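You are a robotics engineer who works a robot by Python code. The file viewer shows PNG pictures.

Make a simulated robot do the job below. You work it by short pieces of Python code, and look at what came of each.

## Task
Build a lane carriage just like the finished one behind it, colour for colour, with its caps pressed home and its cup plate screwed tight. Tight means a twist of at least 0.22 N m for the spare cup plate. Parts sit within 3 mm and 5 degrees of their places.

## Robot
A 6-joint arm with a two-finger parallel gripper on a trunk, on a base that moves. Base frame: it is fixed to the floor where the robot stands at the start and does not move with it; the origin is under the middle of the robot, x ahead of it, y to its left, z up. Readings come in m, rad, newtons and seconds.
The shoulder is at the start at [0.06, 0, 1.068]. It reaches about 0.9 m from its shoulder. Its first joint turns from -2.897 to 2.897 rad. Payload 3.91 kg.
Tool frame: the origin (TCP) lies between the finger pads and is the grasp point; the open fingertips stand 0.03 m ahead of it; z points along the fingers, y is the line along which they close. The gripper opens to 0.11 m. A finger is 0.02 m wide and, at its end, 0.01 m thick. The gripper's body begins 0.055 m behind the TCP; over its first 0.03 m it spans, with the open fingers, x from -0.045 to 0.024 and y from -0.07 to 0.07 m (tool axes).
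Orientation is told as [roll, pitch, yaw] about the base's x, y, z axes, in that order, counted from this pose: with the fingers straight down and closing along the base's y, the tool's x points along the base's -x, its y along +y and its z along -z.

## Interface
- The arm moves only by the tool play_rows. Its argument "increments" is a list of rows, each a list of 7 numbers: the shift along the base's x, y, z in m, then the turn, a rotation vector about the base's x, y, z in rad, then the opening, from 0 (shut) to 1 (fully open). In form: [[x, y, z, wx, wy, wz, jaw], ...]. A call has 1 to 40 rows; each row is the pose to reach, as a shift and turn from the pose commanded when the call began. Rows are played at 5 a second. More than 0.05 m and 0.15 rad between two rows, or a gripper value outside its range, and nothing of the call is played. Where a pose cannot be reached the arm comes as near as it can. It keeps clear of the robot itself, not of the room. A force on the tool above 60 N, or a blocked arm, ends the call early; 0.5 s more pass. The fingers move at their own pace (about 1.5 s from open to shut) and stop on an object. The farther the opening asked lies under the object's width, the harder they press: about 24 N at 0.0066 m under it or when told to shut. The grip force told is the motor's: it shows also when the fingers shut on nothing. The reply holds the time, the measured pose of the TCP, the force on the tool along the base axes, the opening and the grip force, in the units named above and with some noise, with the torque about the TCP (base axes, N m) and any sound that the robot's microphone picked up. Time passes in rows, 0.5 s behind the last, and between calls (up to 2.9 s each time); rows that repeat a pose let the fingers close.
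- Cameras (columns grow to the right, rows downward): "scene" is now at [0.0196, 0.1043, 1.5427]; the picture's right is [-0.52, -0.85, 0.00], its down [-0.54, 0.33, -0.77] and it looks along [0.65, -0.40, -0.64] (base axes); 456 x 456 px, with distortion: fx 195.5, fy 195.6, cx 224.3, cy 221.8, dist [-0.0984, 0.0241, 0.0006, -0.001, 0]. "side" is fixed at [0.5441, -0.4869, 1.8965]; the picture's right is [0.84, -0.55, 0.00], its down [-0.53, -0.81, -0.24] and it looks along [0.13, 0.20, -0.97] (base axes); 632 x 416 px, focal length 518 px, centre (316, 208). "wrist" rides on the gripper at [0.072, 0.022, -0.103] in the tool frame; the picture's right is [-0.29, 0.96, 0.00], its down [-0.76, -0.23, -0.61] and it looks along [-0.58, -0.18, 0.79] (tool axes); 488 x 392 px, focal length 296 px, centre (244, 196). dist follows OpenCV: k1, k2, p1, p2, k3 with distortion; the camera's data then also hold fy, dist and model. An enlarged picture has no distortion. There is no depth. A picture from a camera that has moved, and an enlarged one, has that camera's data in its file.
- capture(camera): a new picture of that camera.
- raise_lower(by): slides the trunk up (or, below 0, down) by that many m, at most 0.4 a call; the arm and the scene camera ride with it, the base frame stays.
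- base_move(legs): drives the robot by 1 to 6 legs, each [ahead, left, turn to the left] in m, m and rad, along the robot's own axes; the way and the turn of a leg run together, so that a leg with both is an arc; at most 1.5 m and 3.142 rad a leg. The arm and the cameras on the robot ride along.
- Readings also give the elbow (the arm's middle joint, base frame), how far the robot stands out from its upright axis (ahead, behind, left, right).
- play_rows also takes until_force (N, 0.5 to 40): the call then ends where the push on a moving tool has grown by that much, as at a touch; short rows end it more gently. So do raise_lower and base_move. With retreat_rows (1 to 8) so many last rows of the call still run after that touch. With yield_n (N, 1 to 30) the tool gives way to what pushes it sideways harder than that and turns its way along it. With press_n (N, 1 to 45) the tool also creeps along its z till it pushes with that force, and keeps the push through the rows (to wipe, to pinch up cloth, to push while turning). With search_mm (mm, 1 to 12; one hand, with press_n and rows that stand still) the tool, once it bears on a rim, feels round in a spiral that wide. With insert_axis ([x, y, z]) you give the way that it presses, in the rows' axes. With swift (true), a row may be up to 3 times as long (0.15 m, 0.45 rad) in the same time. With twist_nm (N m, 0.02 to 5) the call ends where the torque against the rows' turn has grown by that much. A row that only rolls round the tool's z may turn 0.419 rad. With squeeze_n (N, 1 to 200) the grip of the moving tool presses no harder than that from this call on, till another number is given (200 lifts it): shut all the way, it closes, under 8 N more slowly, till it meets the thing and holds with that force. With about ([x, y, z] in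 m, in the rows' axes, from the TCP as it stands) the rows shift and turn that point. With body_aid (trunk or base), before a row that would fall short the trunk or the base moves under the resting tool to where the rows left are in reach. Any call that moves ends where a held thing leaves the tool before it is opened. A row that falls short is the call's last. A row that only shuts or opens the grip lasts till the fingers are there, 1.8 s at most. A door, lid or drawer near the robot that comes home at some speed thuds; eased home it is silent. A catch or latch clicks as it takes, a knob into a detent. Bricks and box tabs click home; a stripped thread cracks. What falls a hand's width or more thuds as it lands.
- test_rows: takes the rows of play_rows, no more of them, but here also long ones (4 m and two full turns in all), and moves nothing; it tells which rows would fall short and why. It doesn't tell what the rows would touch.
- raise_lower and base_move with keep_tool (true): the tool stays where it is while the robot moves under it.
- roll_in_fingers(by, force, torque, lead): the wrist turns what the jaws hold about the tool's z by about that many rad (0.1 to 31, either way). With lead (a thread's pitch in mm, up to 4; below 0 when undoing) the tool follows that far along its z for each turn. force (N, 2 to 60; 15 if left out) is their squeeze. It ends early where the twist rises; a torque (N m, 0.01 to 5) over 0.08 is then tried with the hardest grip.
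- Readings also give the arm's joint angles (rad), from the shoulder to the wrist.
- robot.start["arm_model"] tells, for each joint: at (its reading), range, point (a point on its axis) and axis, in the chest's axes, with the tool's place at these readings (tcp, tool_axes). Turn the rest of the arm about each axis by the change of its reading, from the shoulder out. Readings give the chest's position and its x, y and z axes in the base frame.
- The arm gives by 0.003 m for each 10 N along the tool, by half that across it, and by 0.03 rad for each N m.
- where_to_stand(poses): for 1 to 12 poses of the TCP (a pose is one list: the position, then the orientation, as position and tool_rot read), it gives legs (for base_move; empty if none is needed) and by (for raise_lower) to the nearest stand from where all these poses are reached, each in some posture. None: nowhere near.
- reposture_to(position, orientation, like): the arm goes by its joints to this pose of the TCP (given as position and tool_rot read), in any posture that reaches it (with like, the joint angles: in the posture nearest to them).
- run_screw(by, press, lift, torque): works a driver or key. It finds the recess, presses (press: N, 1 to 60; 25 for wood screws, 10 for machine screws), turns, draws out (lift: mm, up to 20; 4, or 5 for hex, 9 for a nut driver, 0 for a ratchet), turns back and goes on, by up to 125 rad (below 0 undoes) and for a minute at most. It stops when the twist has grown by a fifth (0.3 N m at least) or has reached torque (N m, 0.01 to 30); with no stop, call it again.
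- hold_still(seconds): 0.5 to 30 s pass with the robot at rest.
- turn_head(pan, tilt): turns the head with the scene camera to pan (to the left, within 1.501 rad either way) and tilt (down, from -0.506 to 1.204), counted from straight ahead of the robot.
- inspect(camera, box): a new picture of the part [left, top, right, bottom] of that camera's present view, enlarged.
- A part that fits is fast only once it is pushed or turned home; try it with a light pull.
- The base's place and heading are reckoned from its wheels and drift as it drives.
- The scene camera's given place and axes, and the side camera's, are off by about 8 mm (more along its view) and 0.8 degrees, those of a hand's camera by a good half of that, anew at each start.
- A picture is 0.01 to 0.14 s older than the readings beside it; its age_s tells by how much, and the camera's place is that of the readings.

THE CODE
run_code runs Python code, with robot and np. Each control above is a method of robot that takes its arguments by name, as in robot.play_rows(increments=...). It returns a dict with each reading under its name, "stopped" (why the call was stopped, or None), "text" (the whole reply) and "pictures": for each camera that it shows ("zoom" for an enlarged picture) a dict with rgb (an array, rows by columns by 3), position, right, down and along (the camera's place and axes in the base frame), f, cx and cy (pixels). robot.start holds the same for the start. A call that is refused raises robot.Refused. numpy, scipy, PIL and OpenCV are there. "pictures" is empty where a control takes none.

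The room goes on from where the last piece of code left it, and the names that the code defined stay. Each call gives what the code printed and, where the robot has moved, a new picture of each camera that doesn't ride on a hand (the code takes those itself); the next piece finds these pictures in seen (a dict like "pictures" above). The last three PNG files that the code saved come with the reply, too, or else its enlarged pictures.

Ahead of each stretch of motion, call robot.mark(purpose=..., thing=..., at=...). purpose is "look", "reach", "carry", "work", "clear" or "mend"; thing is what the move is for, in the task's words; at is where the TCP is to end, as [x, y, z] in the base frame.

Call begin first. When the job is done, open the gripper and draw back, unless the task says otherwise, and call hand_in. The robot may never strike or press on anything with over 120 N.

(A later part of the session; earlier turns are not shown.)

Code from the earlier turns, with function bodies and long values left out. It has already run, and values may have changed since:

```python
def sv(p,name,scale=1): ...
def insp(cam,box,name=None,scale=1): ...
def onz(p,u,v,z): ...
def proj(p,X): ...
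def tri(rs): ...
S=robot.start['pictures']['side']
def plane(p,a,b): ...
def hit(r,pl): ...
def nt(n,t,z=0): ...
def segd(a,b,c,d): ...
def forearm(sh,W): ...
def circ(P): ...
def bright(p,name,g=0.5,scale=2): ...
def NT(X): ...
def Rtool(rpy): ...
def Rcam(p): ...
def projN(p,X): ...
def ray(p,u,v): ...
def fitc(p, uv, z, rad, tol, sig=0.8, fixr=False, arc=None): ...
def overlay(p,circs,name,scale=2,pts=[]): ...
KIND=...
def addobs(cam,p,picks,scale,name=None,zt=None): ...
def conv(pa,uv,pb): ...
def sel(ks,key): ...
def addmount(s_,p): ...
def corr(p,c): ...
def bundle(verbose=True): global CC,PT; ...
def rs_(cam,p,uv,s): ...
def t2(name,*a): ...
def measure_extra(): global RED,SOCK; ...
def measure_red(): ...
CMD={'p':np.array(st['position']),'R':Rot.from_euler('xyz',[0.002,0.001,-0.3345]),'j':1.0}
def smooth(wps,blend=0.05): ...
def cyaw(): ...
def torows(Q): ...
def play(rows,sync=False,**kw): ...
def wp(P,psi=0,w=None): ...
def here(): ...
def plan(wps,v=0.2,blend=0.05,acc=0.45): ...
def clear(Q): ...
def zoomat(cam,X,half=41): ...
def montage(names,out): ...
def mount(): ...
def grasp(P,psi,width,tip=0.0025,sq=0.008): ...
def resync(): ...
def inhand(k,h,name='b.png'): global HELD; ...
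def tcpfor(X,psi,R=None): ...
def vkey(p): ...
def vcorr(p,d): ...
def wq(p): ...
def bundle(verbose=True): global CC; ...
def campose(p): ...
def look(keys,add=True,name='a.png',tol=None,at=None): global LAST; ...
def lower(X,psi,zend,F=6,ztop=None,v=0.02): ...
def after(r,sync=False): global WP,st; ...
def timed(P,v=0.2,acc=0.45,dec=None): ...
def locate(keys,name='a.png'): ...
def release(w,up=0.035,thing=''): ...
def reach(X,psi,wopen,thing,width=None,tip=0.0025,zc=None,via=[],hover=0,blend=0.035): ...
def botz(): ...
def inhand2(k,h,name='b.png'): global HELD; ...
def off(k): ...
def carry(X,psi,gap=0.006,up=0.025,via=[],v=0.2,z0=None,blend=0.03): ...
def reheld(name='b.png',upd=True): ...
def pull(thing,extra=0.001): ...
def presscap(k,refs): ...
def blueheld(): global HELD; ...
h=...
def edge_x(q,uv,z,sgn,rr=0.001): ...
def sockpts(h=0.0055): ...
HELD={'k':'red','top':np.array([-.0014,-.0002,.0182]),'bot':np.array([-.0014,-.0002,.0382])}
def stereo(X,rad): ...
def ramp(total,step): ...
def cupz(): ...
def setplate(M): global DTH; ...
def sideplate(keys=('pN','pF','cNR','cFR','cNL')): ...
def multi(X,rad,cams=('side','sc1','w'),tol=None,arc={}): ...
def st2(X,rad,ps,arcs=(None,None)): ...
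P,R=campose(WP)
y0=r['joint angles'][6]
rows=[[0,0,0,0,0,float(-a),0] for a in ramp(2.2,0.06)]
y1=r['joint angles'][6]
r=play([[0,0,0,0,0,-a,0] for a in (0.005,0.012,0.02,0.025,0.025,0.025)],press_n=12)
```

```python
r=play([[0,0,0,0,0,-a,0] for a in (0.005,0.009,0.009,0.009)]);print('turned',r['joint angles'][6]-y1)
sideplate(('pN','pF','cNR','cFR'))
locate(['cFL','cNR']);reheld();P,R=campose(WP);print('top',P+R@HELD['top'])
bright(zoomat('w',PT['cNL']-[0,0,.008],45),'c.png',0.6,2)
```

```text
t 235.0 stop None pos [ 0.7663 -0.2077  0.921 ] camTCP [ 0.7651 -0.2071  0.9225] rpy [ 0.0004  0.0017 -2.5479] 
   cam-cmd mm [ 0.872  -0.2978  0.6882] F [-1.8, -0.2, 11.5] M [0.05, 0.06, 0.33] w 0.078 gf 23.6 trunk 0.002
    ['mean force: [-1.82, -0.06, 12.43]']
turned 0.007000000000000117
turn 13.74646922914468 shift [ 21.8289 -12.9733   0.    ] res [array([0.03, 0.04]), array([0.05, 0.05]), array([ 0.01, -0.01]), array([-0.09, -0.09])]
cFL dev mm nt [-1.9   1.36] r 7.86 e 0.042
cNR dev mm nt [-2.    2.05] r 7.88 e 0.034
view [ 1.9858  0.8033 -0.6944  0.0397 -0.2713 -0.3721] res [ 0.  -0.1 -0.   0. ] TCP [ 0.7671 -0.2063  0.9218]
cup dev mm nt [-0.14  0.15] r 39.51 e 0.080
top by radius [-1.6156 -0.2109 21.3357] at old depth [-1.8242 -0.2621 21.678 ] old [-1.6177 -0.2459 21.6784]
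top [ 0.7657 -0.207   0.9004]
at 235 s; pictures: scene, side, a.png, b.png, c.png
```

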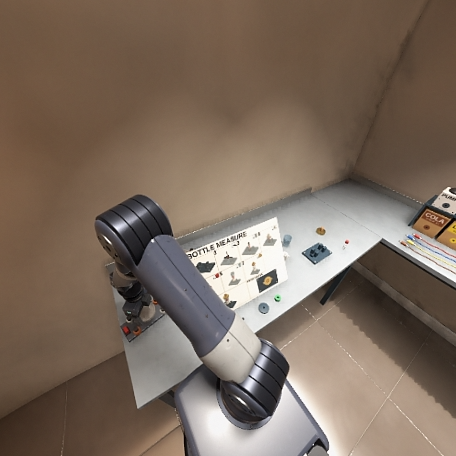

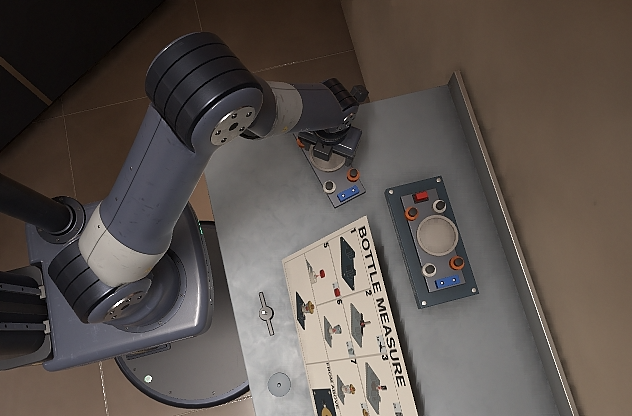

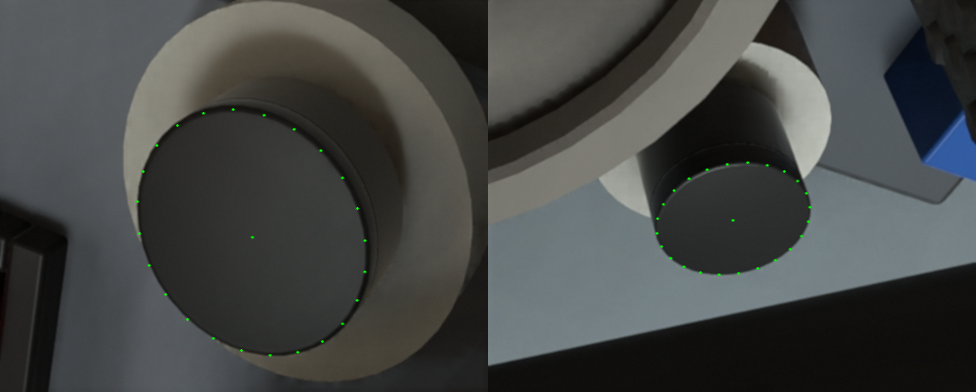

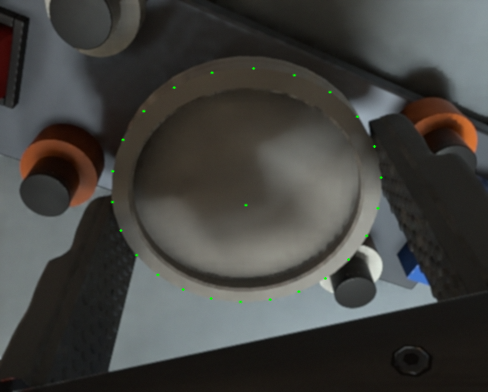

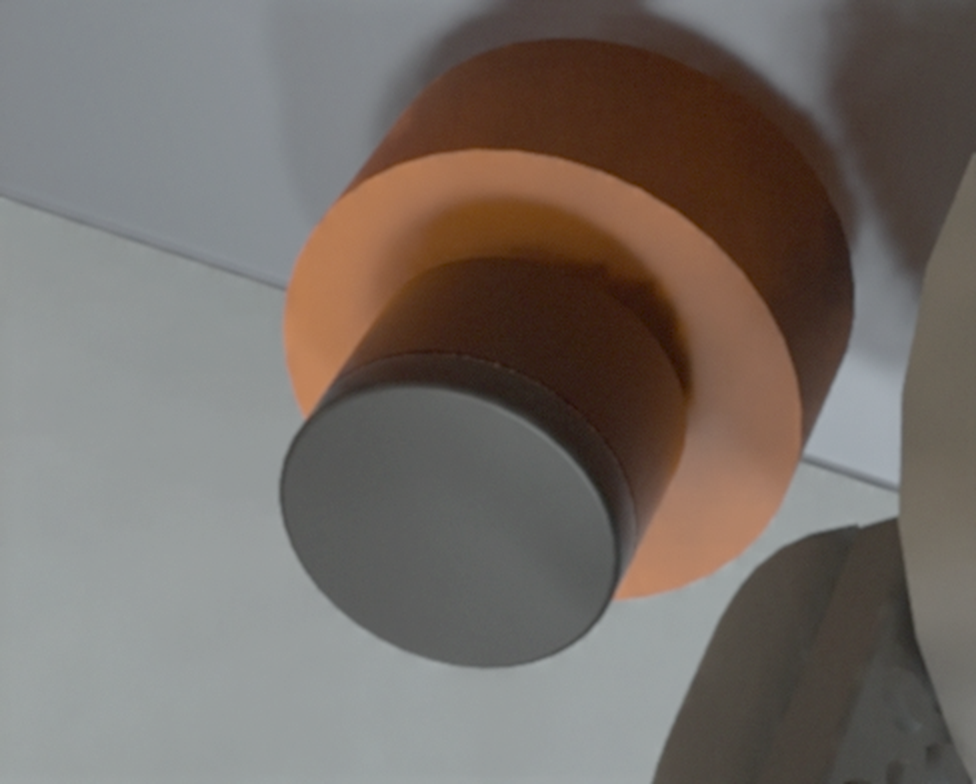

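```python
P,R=campose(WP);robot.mark(purpose='clear',thing='cup plate',at=(P+[0,0,.03]).tolist())
j=0.088/0.11
r=play([[0,0,.003,0,0,.004,0],[0,0,.005,0,0,.008,0],[0,0,.005,0,0,.008,j],[0,0,.013,0,0,.008,j],[0,0,.027,0,0,.008,j],[0,0,.035,0,0,.008,j]],sync=True)
locate(['cFL','cNR'])
psiC=np.radians(-70);resync();t=np.r_[PT['cNL'][:2],0.8884+0.021]
robot.mark(purpose='mend',thing='cap',at=t.tolist())
Q=plan([wp(np.r_[t[:2],0.95],psiC,0.03),wp(np.r_[t[:2],0.938],psiC,0.03)],v=0.06,blend=0.008,acc=0.2);print(len(Q))
r=play(torows(Q));locate(['cFL','cNR']);sv(WP,'c.png',2)
P,R=campose(WP);print('cap in tool',R.T@(PT['cNL']-P)*1e3,'cup',R.T@(PT['stud']-P)*1e3)
```

```text
t 236.9 stop None pos [ 0.7659 -0.2085  0.9515] camTCP [ 0.7661 -0.2056  0.9534] rpy [-0.0017 -0.0014 -2.557 ] 
   cam-cmd mm [ 1.8895  1.2602 -3.34  ] F [0.5, 0.1, -0.3] M [0.03, 0.0, -0.05] w 0.0877 gf 0.0 trunk 0.002
cFL dev mm nt [-2.55 -0.71] r 7.92 e 0.044
cNR dev mm nt [-2.81  0.71] r 7.92 e 0.031
view [ 1.6701 -1.1372 -1.8046 -0.2028 -0.3825 -0.3244] res [ 0.1 -0.1 -0.1  0. ] TCP [ 0.7678 -0.2067  0.9516]
10
t 239.2 stop None pos [ 0.7414 -0.1461  0.9384] camTCP [ 0.7408 -0.146   0.9393] rpy [-0.0012  0.0031 -1.5488] 
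   cam-cmd mm [-2.0364  0.5688  1.3009] F [-0.6, -0.4, -0.7] M [0.0, 0.0, -0.02] w 0.03 gf 0.1 trunk 0.002
cFL dev mm nt [0.11 2.05] r 7.90 e 0.038
cNR dev mm nt [0.76 3.62] r 7.68 e 0.234
view [ 0.7104  1.576  -0.6326  0.2942 -0.0862  0.1156] res [ 0. -0.] TCP [ 0.7415 -0.1444  0.9386]
cap in tool [-2.3784  1.3199 51.7143] cup [-63.1661  22.8912  50.7203]
at 239 s; pictures: scene, side, a.png, c.png
```

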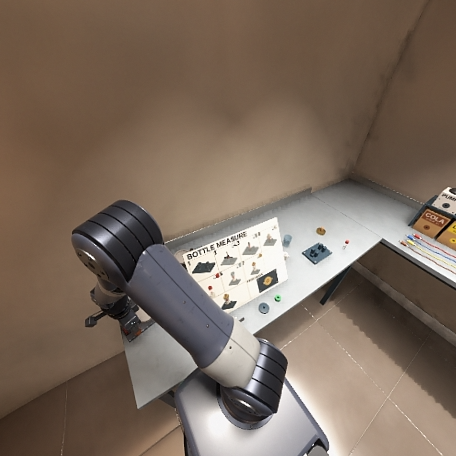

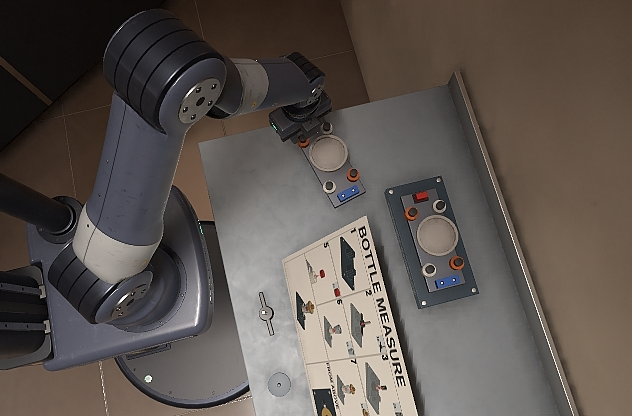

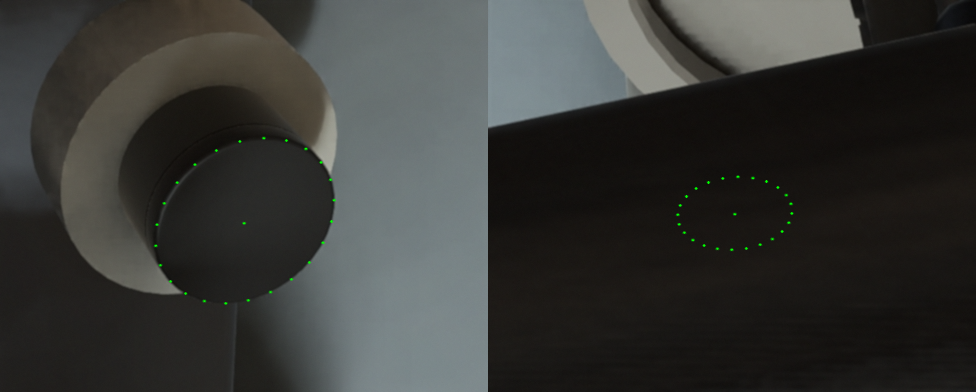

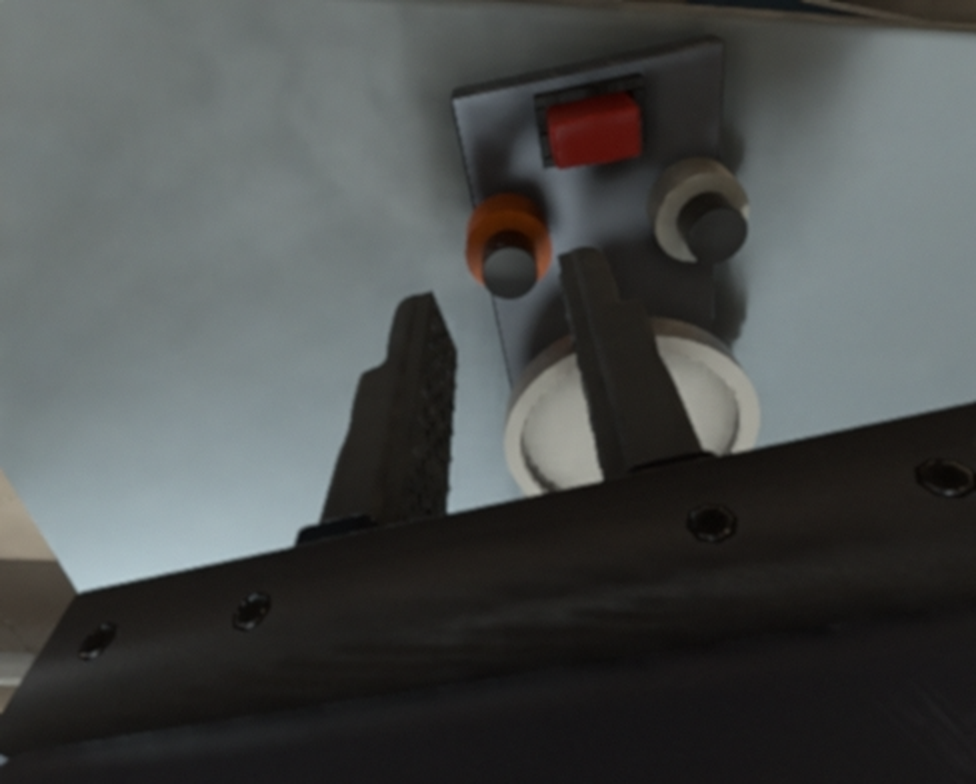

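```python
PT['cNLup']=PT['cNL']+[0,0,.00145];KIND['cNLup']=KIND['cNL']
locate(['cFL','cNLup']);resync();P,R=campose(WP)
t=PT['cNLup']-R@np.array([-.0008,-.0002,.021])
Q=plan([[*t[:2],t[2]+.02,cyaw(),CMD['j']],[*t,cyaw(),0.024/0.11]],v=0.04,blend=0.004,acc=0.12)
r=play(torows(Q));locate(['cFL','cNLup']);P,R=campose(WP);e=R.T@(PT['cNLup']-P);print('cap in tool',e*1e3)
assert abs(e[1])<.002 and abs(e[0])<.003 and .018<e[2]<.0235
resync();d=R@np.array([0,e[1]+.0002,0])
robot.mark(purpose='work',thing='cap',at=(P-[0,0,.0015]).tolist())
rows=[[*map(float,d),0,0,0,0.02/0.11],[*map(float,d),0,0,0,0]]+[[*map(float,d[:2]),-z_,0,0,0,0] for z_ in (.0015,.0035,.0055,.007)]
r=play(rows)
locate(['cFL']);P,R=campose(WP);print('sank',P,R.T@(PT['cNL']-P)*1e3);bright(zoomat('w',PT['cNL']-[0,0,.008],50),'c.png',0.6,2)
```

```text
cFL dev mm nt [0.   0.01] r 7.86 e 0.039
cNLup dev mm nt [ 0.1  -0.11] r 7.82 e 0.042
view [ 0.6205  1.7016 -0.2981  0.3223  0.1558  0.5946] res [-0.  -0.3  0.   0.2] TCP [ 0.7414 -0.1443  0.939 ]
t 240.7 stop None pos [ 0.7437 -0.1487  0.91  ] camTCP [ 0.7426 -0.1484  0.9105] rpy [-0.001   0.0022 -1.5493] 
   cam-cmd mm [-0.4577 -2.5501  1.0899] F [0.3, 0.3, 0.2] M [-0.03, 0.01, 0.0] w 0.0245 gf 0.0 trunk 0.002
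cFL dev mm nt [-0.33  2.25] r 7.95 e 0.037
cNLup dev mm nt [-0.72  2.2 ] r 7.88 e 0.034
view [ 1.2602  1.4272 -0.7355  0.2924  0.2784  0.8379] res [-0.1 -0.4  0.1  0.3] TCP [ 0.7438 -0.147   0.9097]
cap in tool [ 0.3479 -1.0109 21.3436]
t 242.5 stop None pos [ 0.7425 -0.1496  0.9075] camTCP [ 0.741  -0.1473  0.9076] rpy [ 0.0023  0.0078 -1.5498] 
   cam-cmd mm [-1.9928 -0.326   4.8749] F [-0.6, -0.4, 13.3] M [-0.04, 0.06, -0.01] w 0.0151 gf 24.4 trunk 0.002
    ['heard: snap']
cFL dev mm nt [-1.44  0.99] r 7.86 e 0.037
view [ 1.5862  0.5655  0.1749  0.0567 -0.2031  0.143 ] res [ 0. -0.] TCP [ 0.7427 -0.1468  0.9078]
sank [ 0.7427 -0.1468  0.9078] [-0.0132  0.09   20.8336]
at 243 s; pictures: scene, side, a.png, c.png
```

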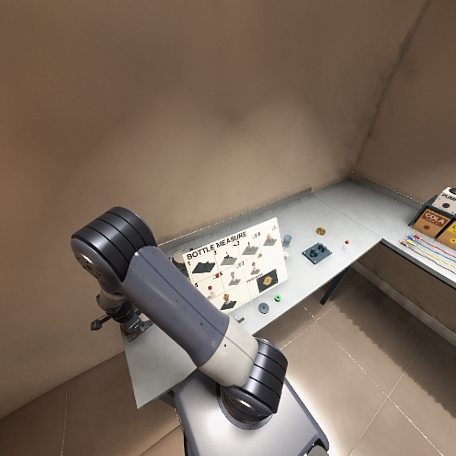

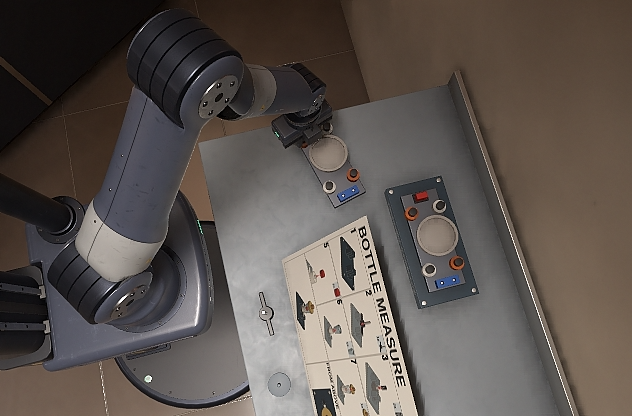

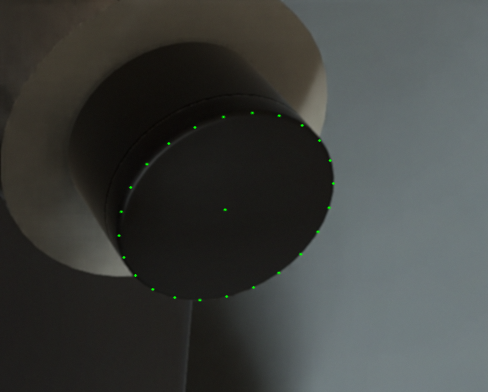

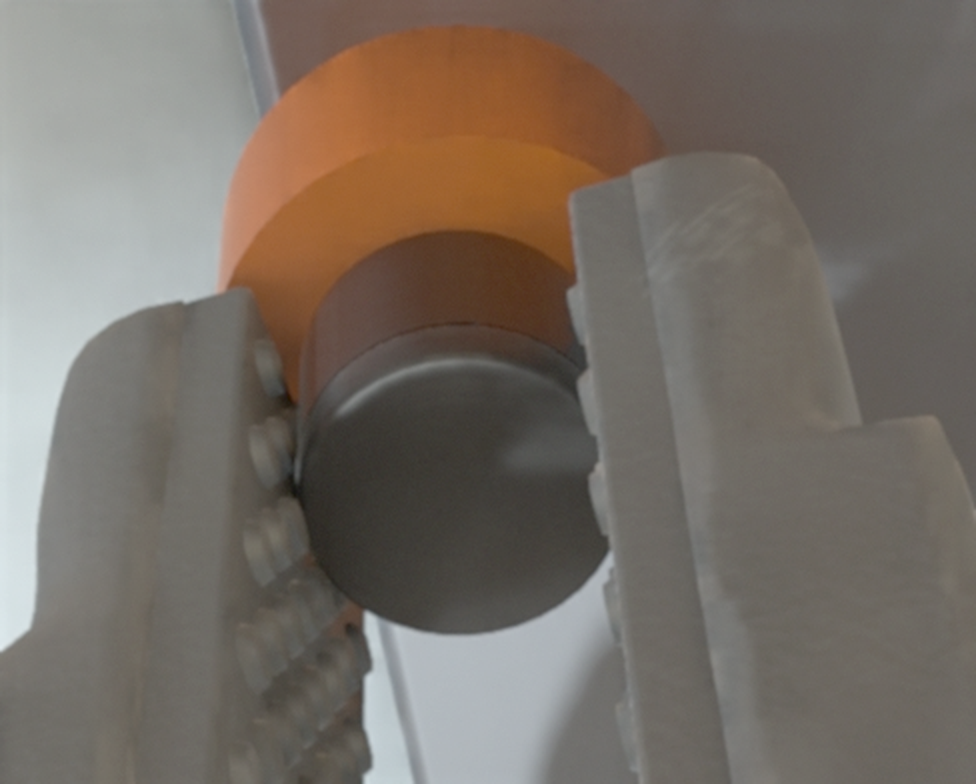

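```python
r=pull('cap',extra=0.0010)
locate(['cFL']);P,R=campose(WP);print(P)
```

```text
dz 0.006041504538603636
t 243.8 stop None pos [ 0.7424 -0.1496  0.9075] camTCP [ 0.7409 -0.1474  0.9076] rpy [ 0.0031  0.0091 -1.5497] 
   cam-cmd mm [-2.1039 -0.3887 -1.1798] F [2.2, 2.7, -0.6] M [0.03, -0.03, -0.03] w 0.0151 gf 24.3 trunk 0.002
    ['mean force: [1.72, 2.29, -0.06]']
cFL dev mm nt [-1.49  1.03] r 7.87 e 0.039
view [ 1.6442  0.5924  0.1799  0.0597 -0.2107  0.1483] res [ 0. -0.] TCP [ 0.7426 -0.1468  0.9077]
[ 0.7426 -0.1468  0.9077]
at 244 s; pictures: scene, side, a.png
```

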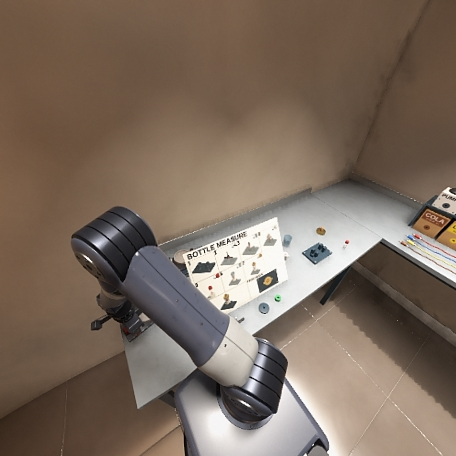

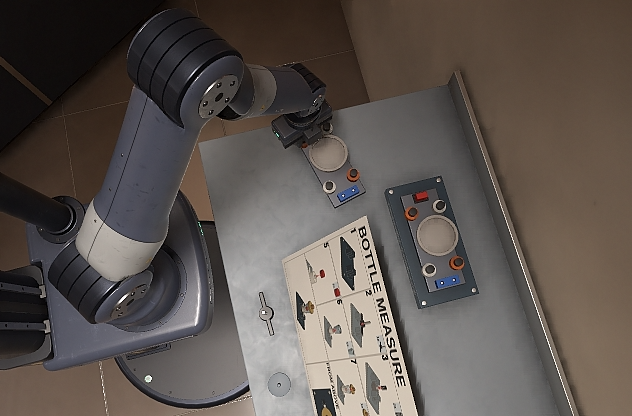

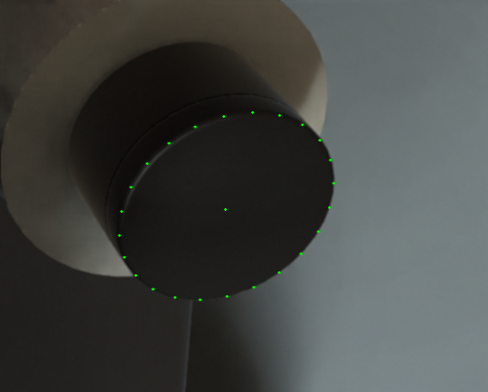

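```python
r=play([[.0002,.0003,0.0013,0,0,0,0]]*3)
locate(['cFL'])
assert 'pop' not in r['text'] and r['mean force'][2]<-1.8
resync();t=nt(0.62,0.04,1.10);robot.mark(purpose='clear',thing='lane carriage',at=t.tolist())
CMD['j']=0.028/0.11;h=here()
Q=plan([[*CMD['p'][:2],0.98,cyaw(),CMD['j']],wp(t,np.radians(-40),0.08)],blend=0.03,acc=0.3);clear(Q)
r=play(torows(np.vstack([h,Q])))
```

```text
t 244.5 stop None pos [ 0.7425 -0.1496  0.9075] camTCP [ 0.7411 -0.1473  0.9076] rpy [ 0.0008  0.0078 -1.5497] 
   cam-cmd mm [-2.1364 -0.6296 -2.4357] F [-0.2, 1.9, -0.9] M [0.03, -0.01, 0.0] w 0.0151 gf 23.5 trunk 0.002
    ['mean force: [0.23, 1.27, -1.07]']
cFL dev mm nt [-1.4   1.01] r 7.87 e 0.038
view [ 1.5587  0.5857  0.1506  0.061  -0.1988  0.1416] res [ 0. -0.] TCP [ 0.7427 -0.1468  0.9078]
Traceback (most recent call last):
  File "code78", line 3, in <module>
    assert 'pop' not in r['text'] and r['mean force'][2]<-1.8
           ^^^^^^^^^^^^^^^^^^^^^^^^^^^^^^^^^^^^^^^^^^^^^^^^^^
AssertionError
at 245 s; pictures: scene, side, a.png
```

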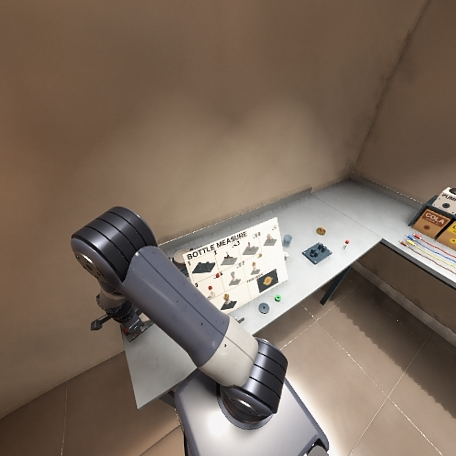

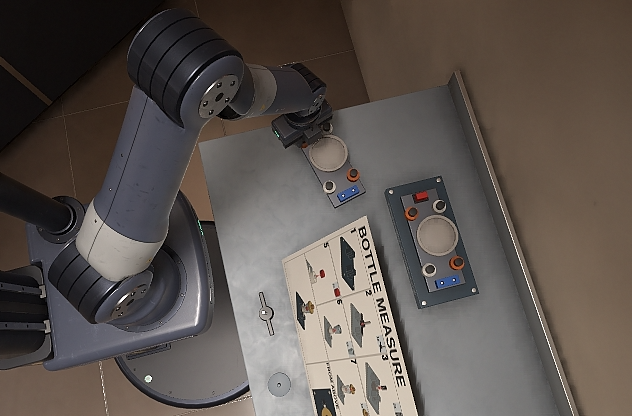

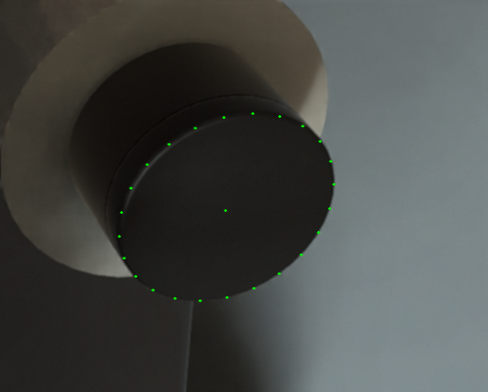

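```python
r=play([[0,0,0.0008,0,0,0,0]]*3)
locate(['cFL'])
assert 'pop' not in r['text'] and r['mean force'][2]<-1.5
resync();t=nt(0.62,0.04,1.10);robot.mark(purpose='clear',thing='lane carriage',at=t.tolist())
CMD['j']=0.028/0.11;h=here()
Q=plan([[*CMD['p'][:2],0.98,cyaw(),CMD['j']],wp(t,np.radians(-40),0.08)],blend=0.03,acc=0.3);clear(Q)
r=play(torows(np.vstack([h,Q])))
```

```text
t 245.2 stop None pos [ 0.7425 -0.1496  0.9075] camTCP [ 0.7427 -0.1468  0.9078] rpy [ 0.0008  0.0077 -1.5496] 
   cam-cmd mm [-0.5729 -0.0555 -3.078 ] F [-0.7, 0.3, -1.8] M [-0.01, 0.02, 0.03] w 0.0151 gf 24.1 trunk 0.002
    ['mean force: [-0.33, 0.55, -1.75]']
cFL dev mm nt [-0.02  0.04] r 7.88 e 0.041
view [ 1.5927  0.6119  0.1448  0.0647 -0.2028  0.1452] res [ 0. -0.] TCP [ 0.7427 -0.1467  0.9078]
rows 12 max reach 0.423 forearm axis 0.235 hand axis 0.153 body 0.130
t 248.9 stop None pos [ 0.5737 -0.241   1.1032] camTCP [ 0.5719 -0.2398  1.1023] rpy [ 0.0055  0.0031 -1.0299] 
   cam-cmd mm [-1.6411 -1.0437  2.2529] F [-0.2, -0.5, -0.3] M [-0.05, 0.0, 0.0] w 0.0801 gf 0.0 trunk 0.002
at 249 s; pictures: scene, side, a.png
```

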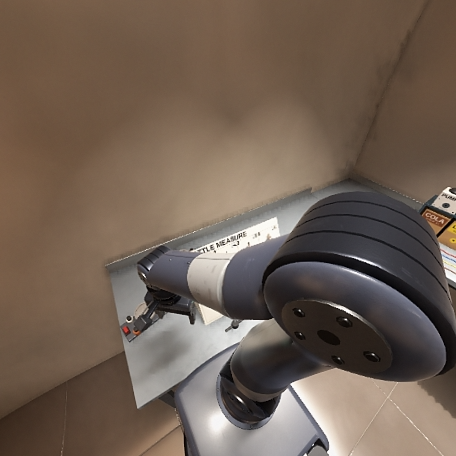

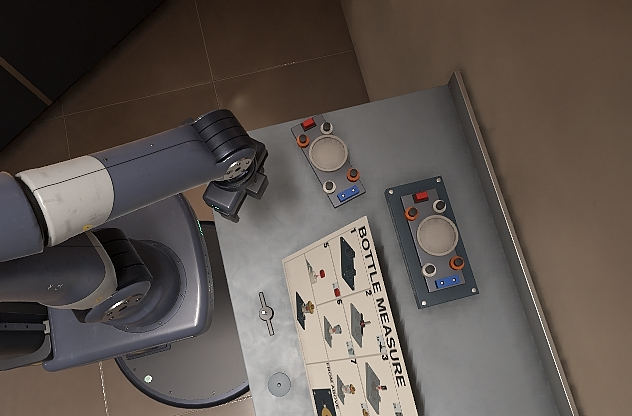

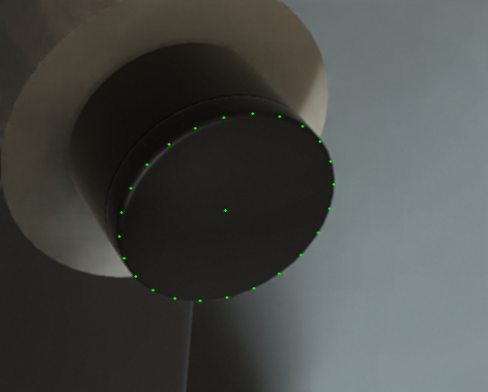

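```python
sideplate(('pN','pF','cNR','cFR','cFL','cNL'))
for k in ['cNL','cFL']:
    print(k);a=multi(PT[k],.0079,('side','sc1'));b=multi(PT[k]-[0,0,.0133],.013,('side','sc1'));print('cap over roller',(a[2]-b[2])*1e3)
q=corr(zoomat('side',PT['stud'],52),CC['side']);X=np.r_[PT['stud'][:2],0.9005];print('cup',NT(fitc(q,projN(q,X),X[2],.0394,.0012)[3]-X)*1e3)
insp('side',[270,105,490,315],'a.png',2.2)
bright(insp('scene',[105,285,181,361]),'b.png',0.7,2.4)
d=np.abs(np.asarray(seen['side']['rgb']).astype(int)-np.asarray(S['rgb']).astype(int));sv({'rgb':np.clip(d*3,0,255)},'c.png',1.6)
```

```text
turn 13.749885429034451 shift [ 21.8099 -12.9647   0.    ] res [array([0.02, 0.08]), array([0.04, 0.05]), array([0.03, 0.01]), array([-0.09, -0.07]), array([-0.08,  0.  ]), array([ 0.07, -0.07])]
cNL
   side [-0.09 -0.04] r 7.86 e 0.049
   sc1 [-0.06 -0.07] r 7.93 e 0.054
  -> [-0.0885 -0.0522  0.0245] 0.886945965889992 [0.02 0.02]
   side [0.24 0.39] r 13.01 e 0.026
   sc1 [0.73 0.35] r 13.30 e 0.083
  -> [0.2242 0.5928 0.8207] 0.8744421799565868 [0.11 0.11]
cap over roller 12.503785933405176
cFL
   side [ 0.07 -0.02] r 7.88 e 0.052
   sc1 [-0.05 -0.04] r 7.98 e 0.047
  -> [ 0.0937 -0.0909 -0.2158] 0.8867056599910308 [0.01 0.01]
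   side [-0.26  0.45] r 13.02 e 0.025
   sc1 [-0.32  0.4 ] r 13.04 e 0.047
  -> [-0.2389  0.3873 -0.1402] 0.8734812588550906 [0.01 0.01]
cap over roller 13.224401135940145
cup [-0.0614  0.137   0.    ]
at 249 s; pictures: a.png, b.png, c.png
```

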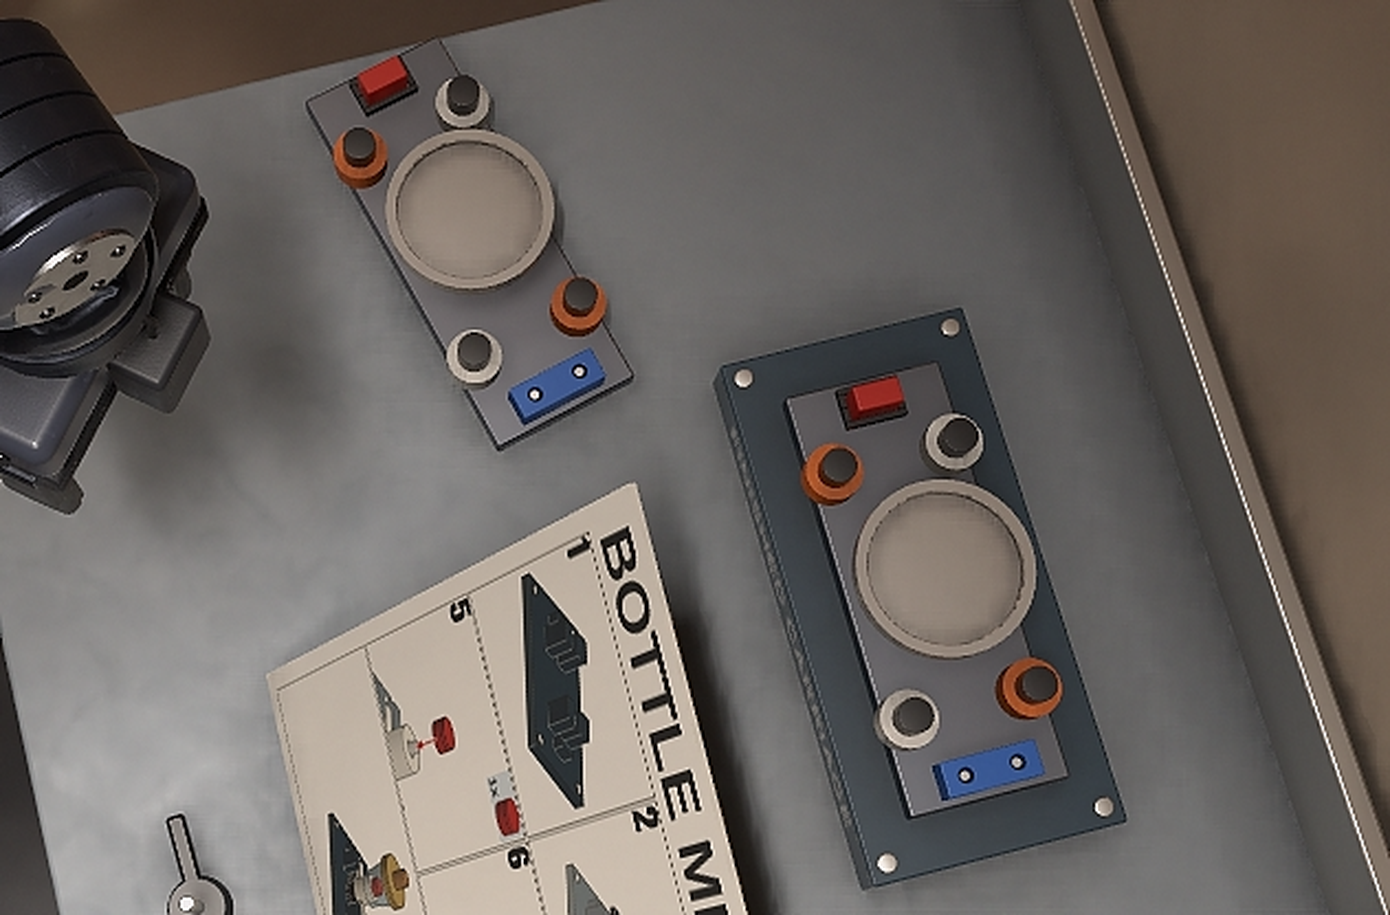

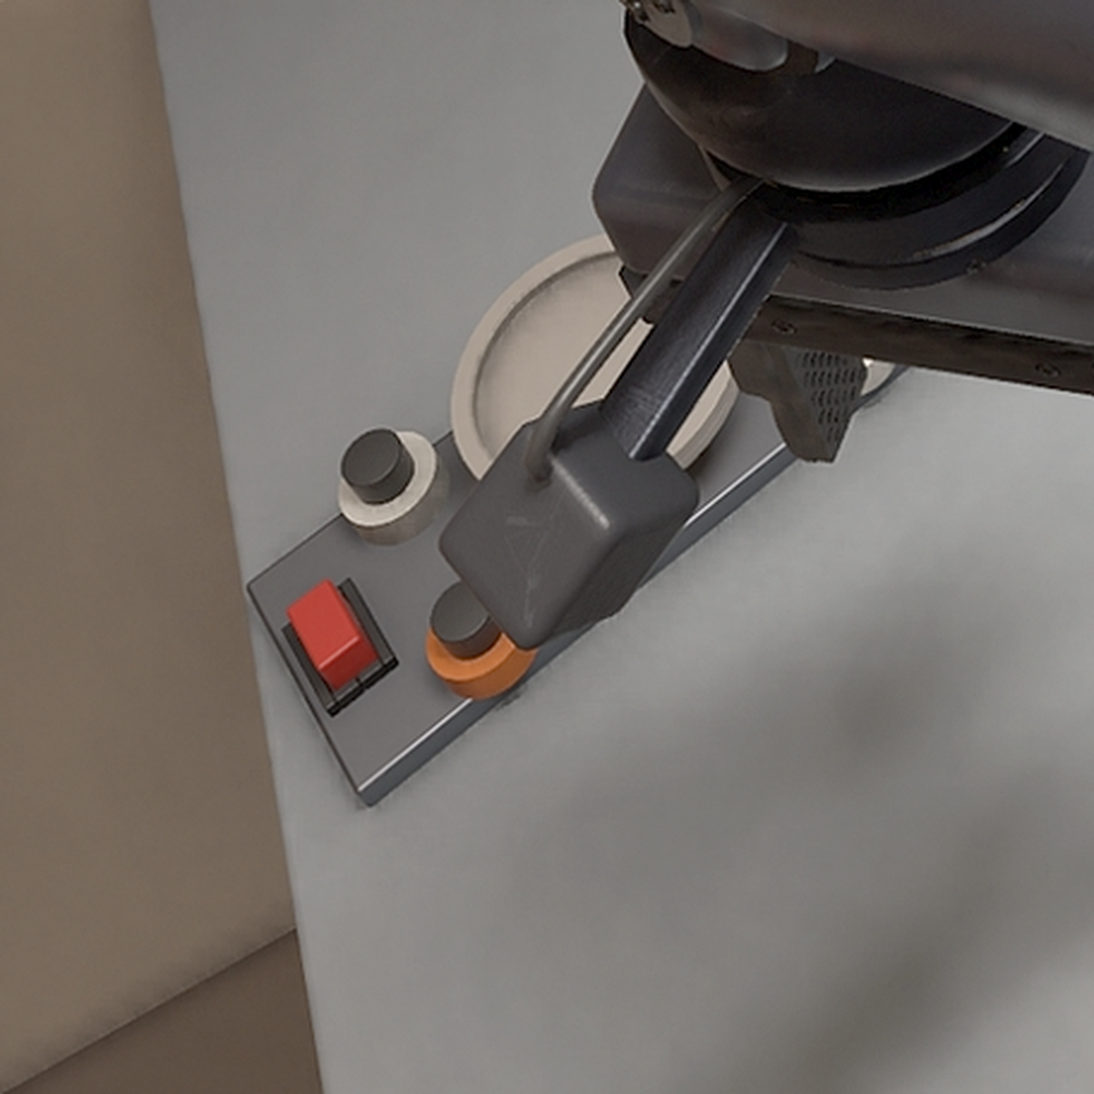

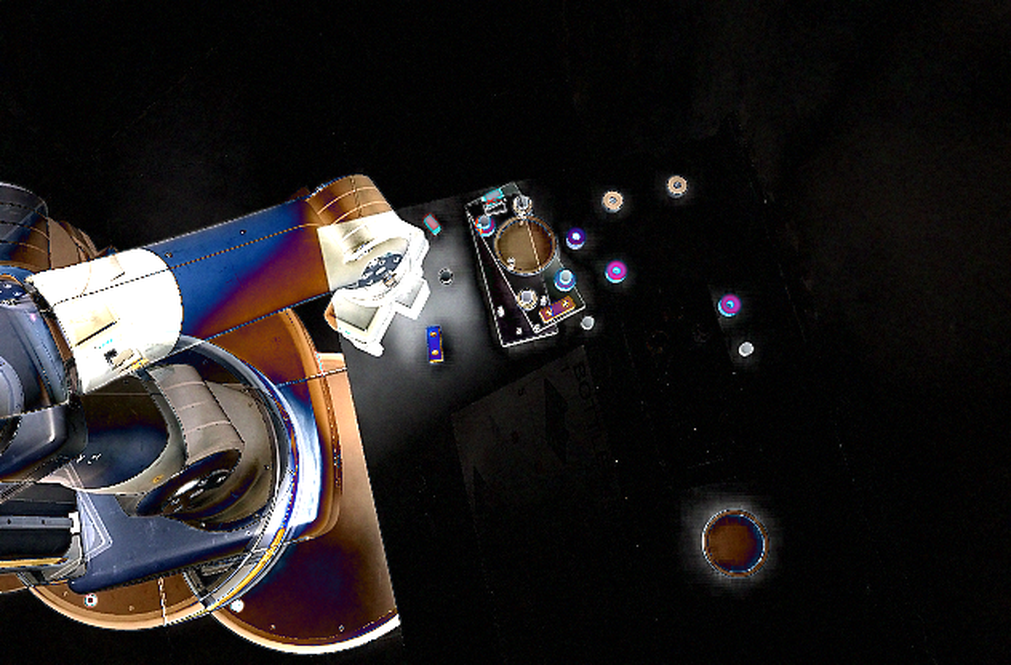

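Request:
hand_in()

```text
Handed in.
```

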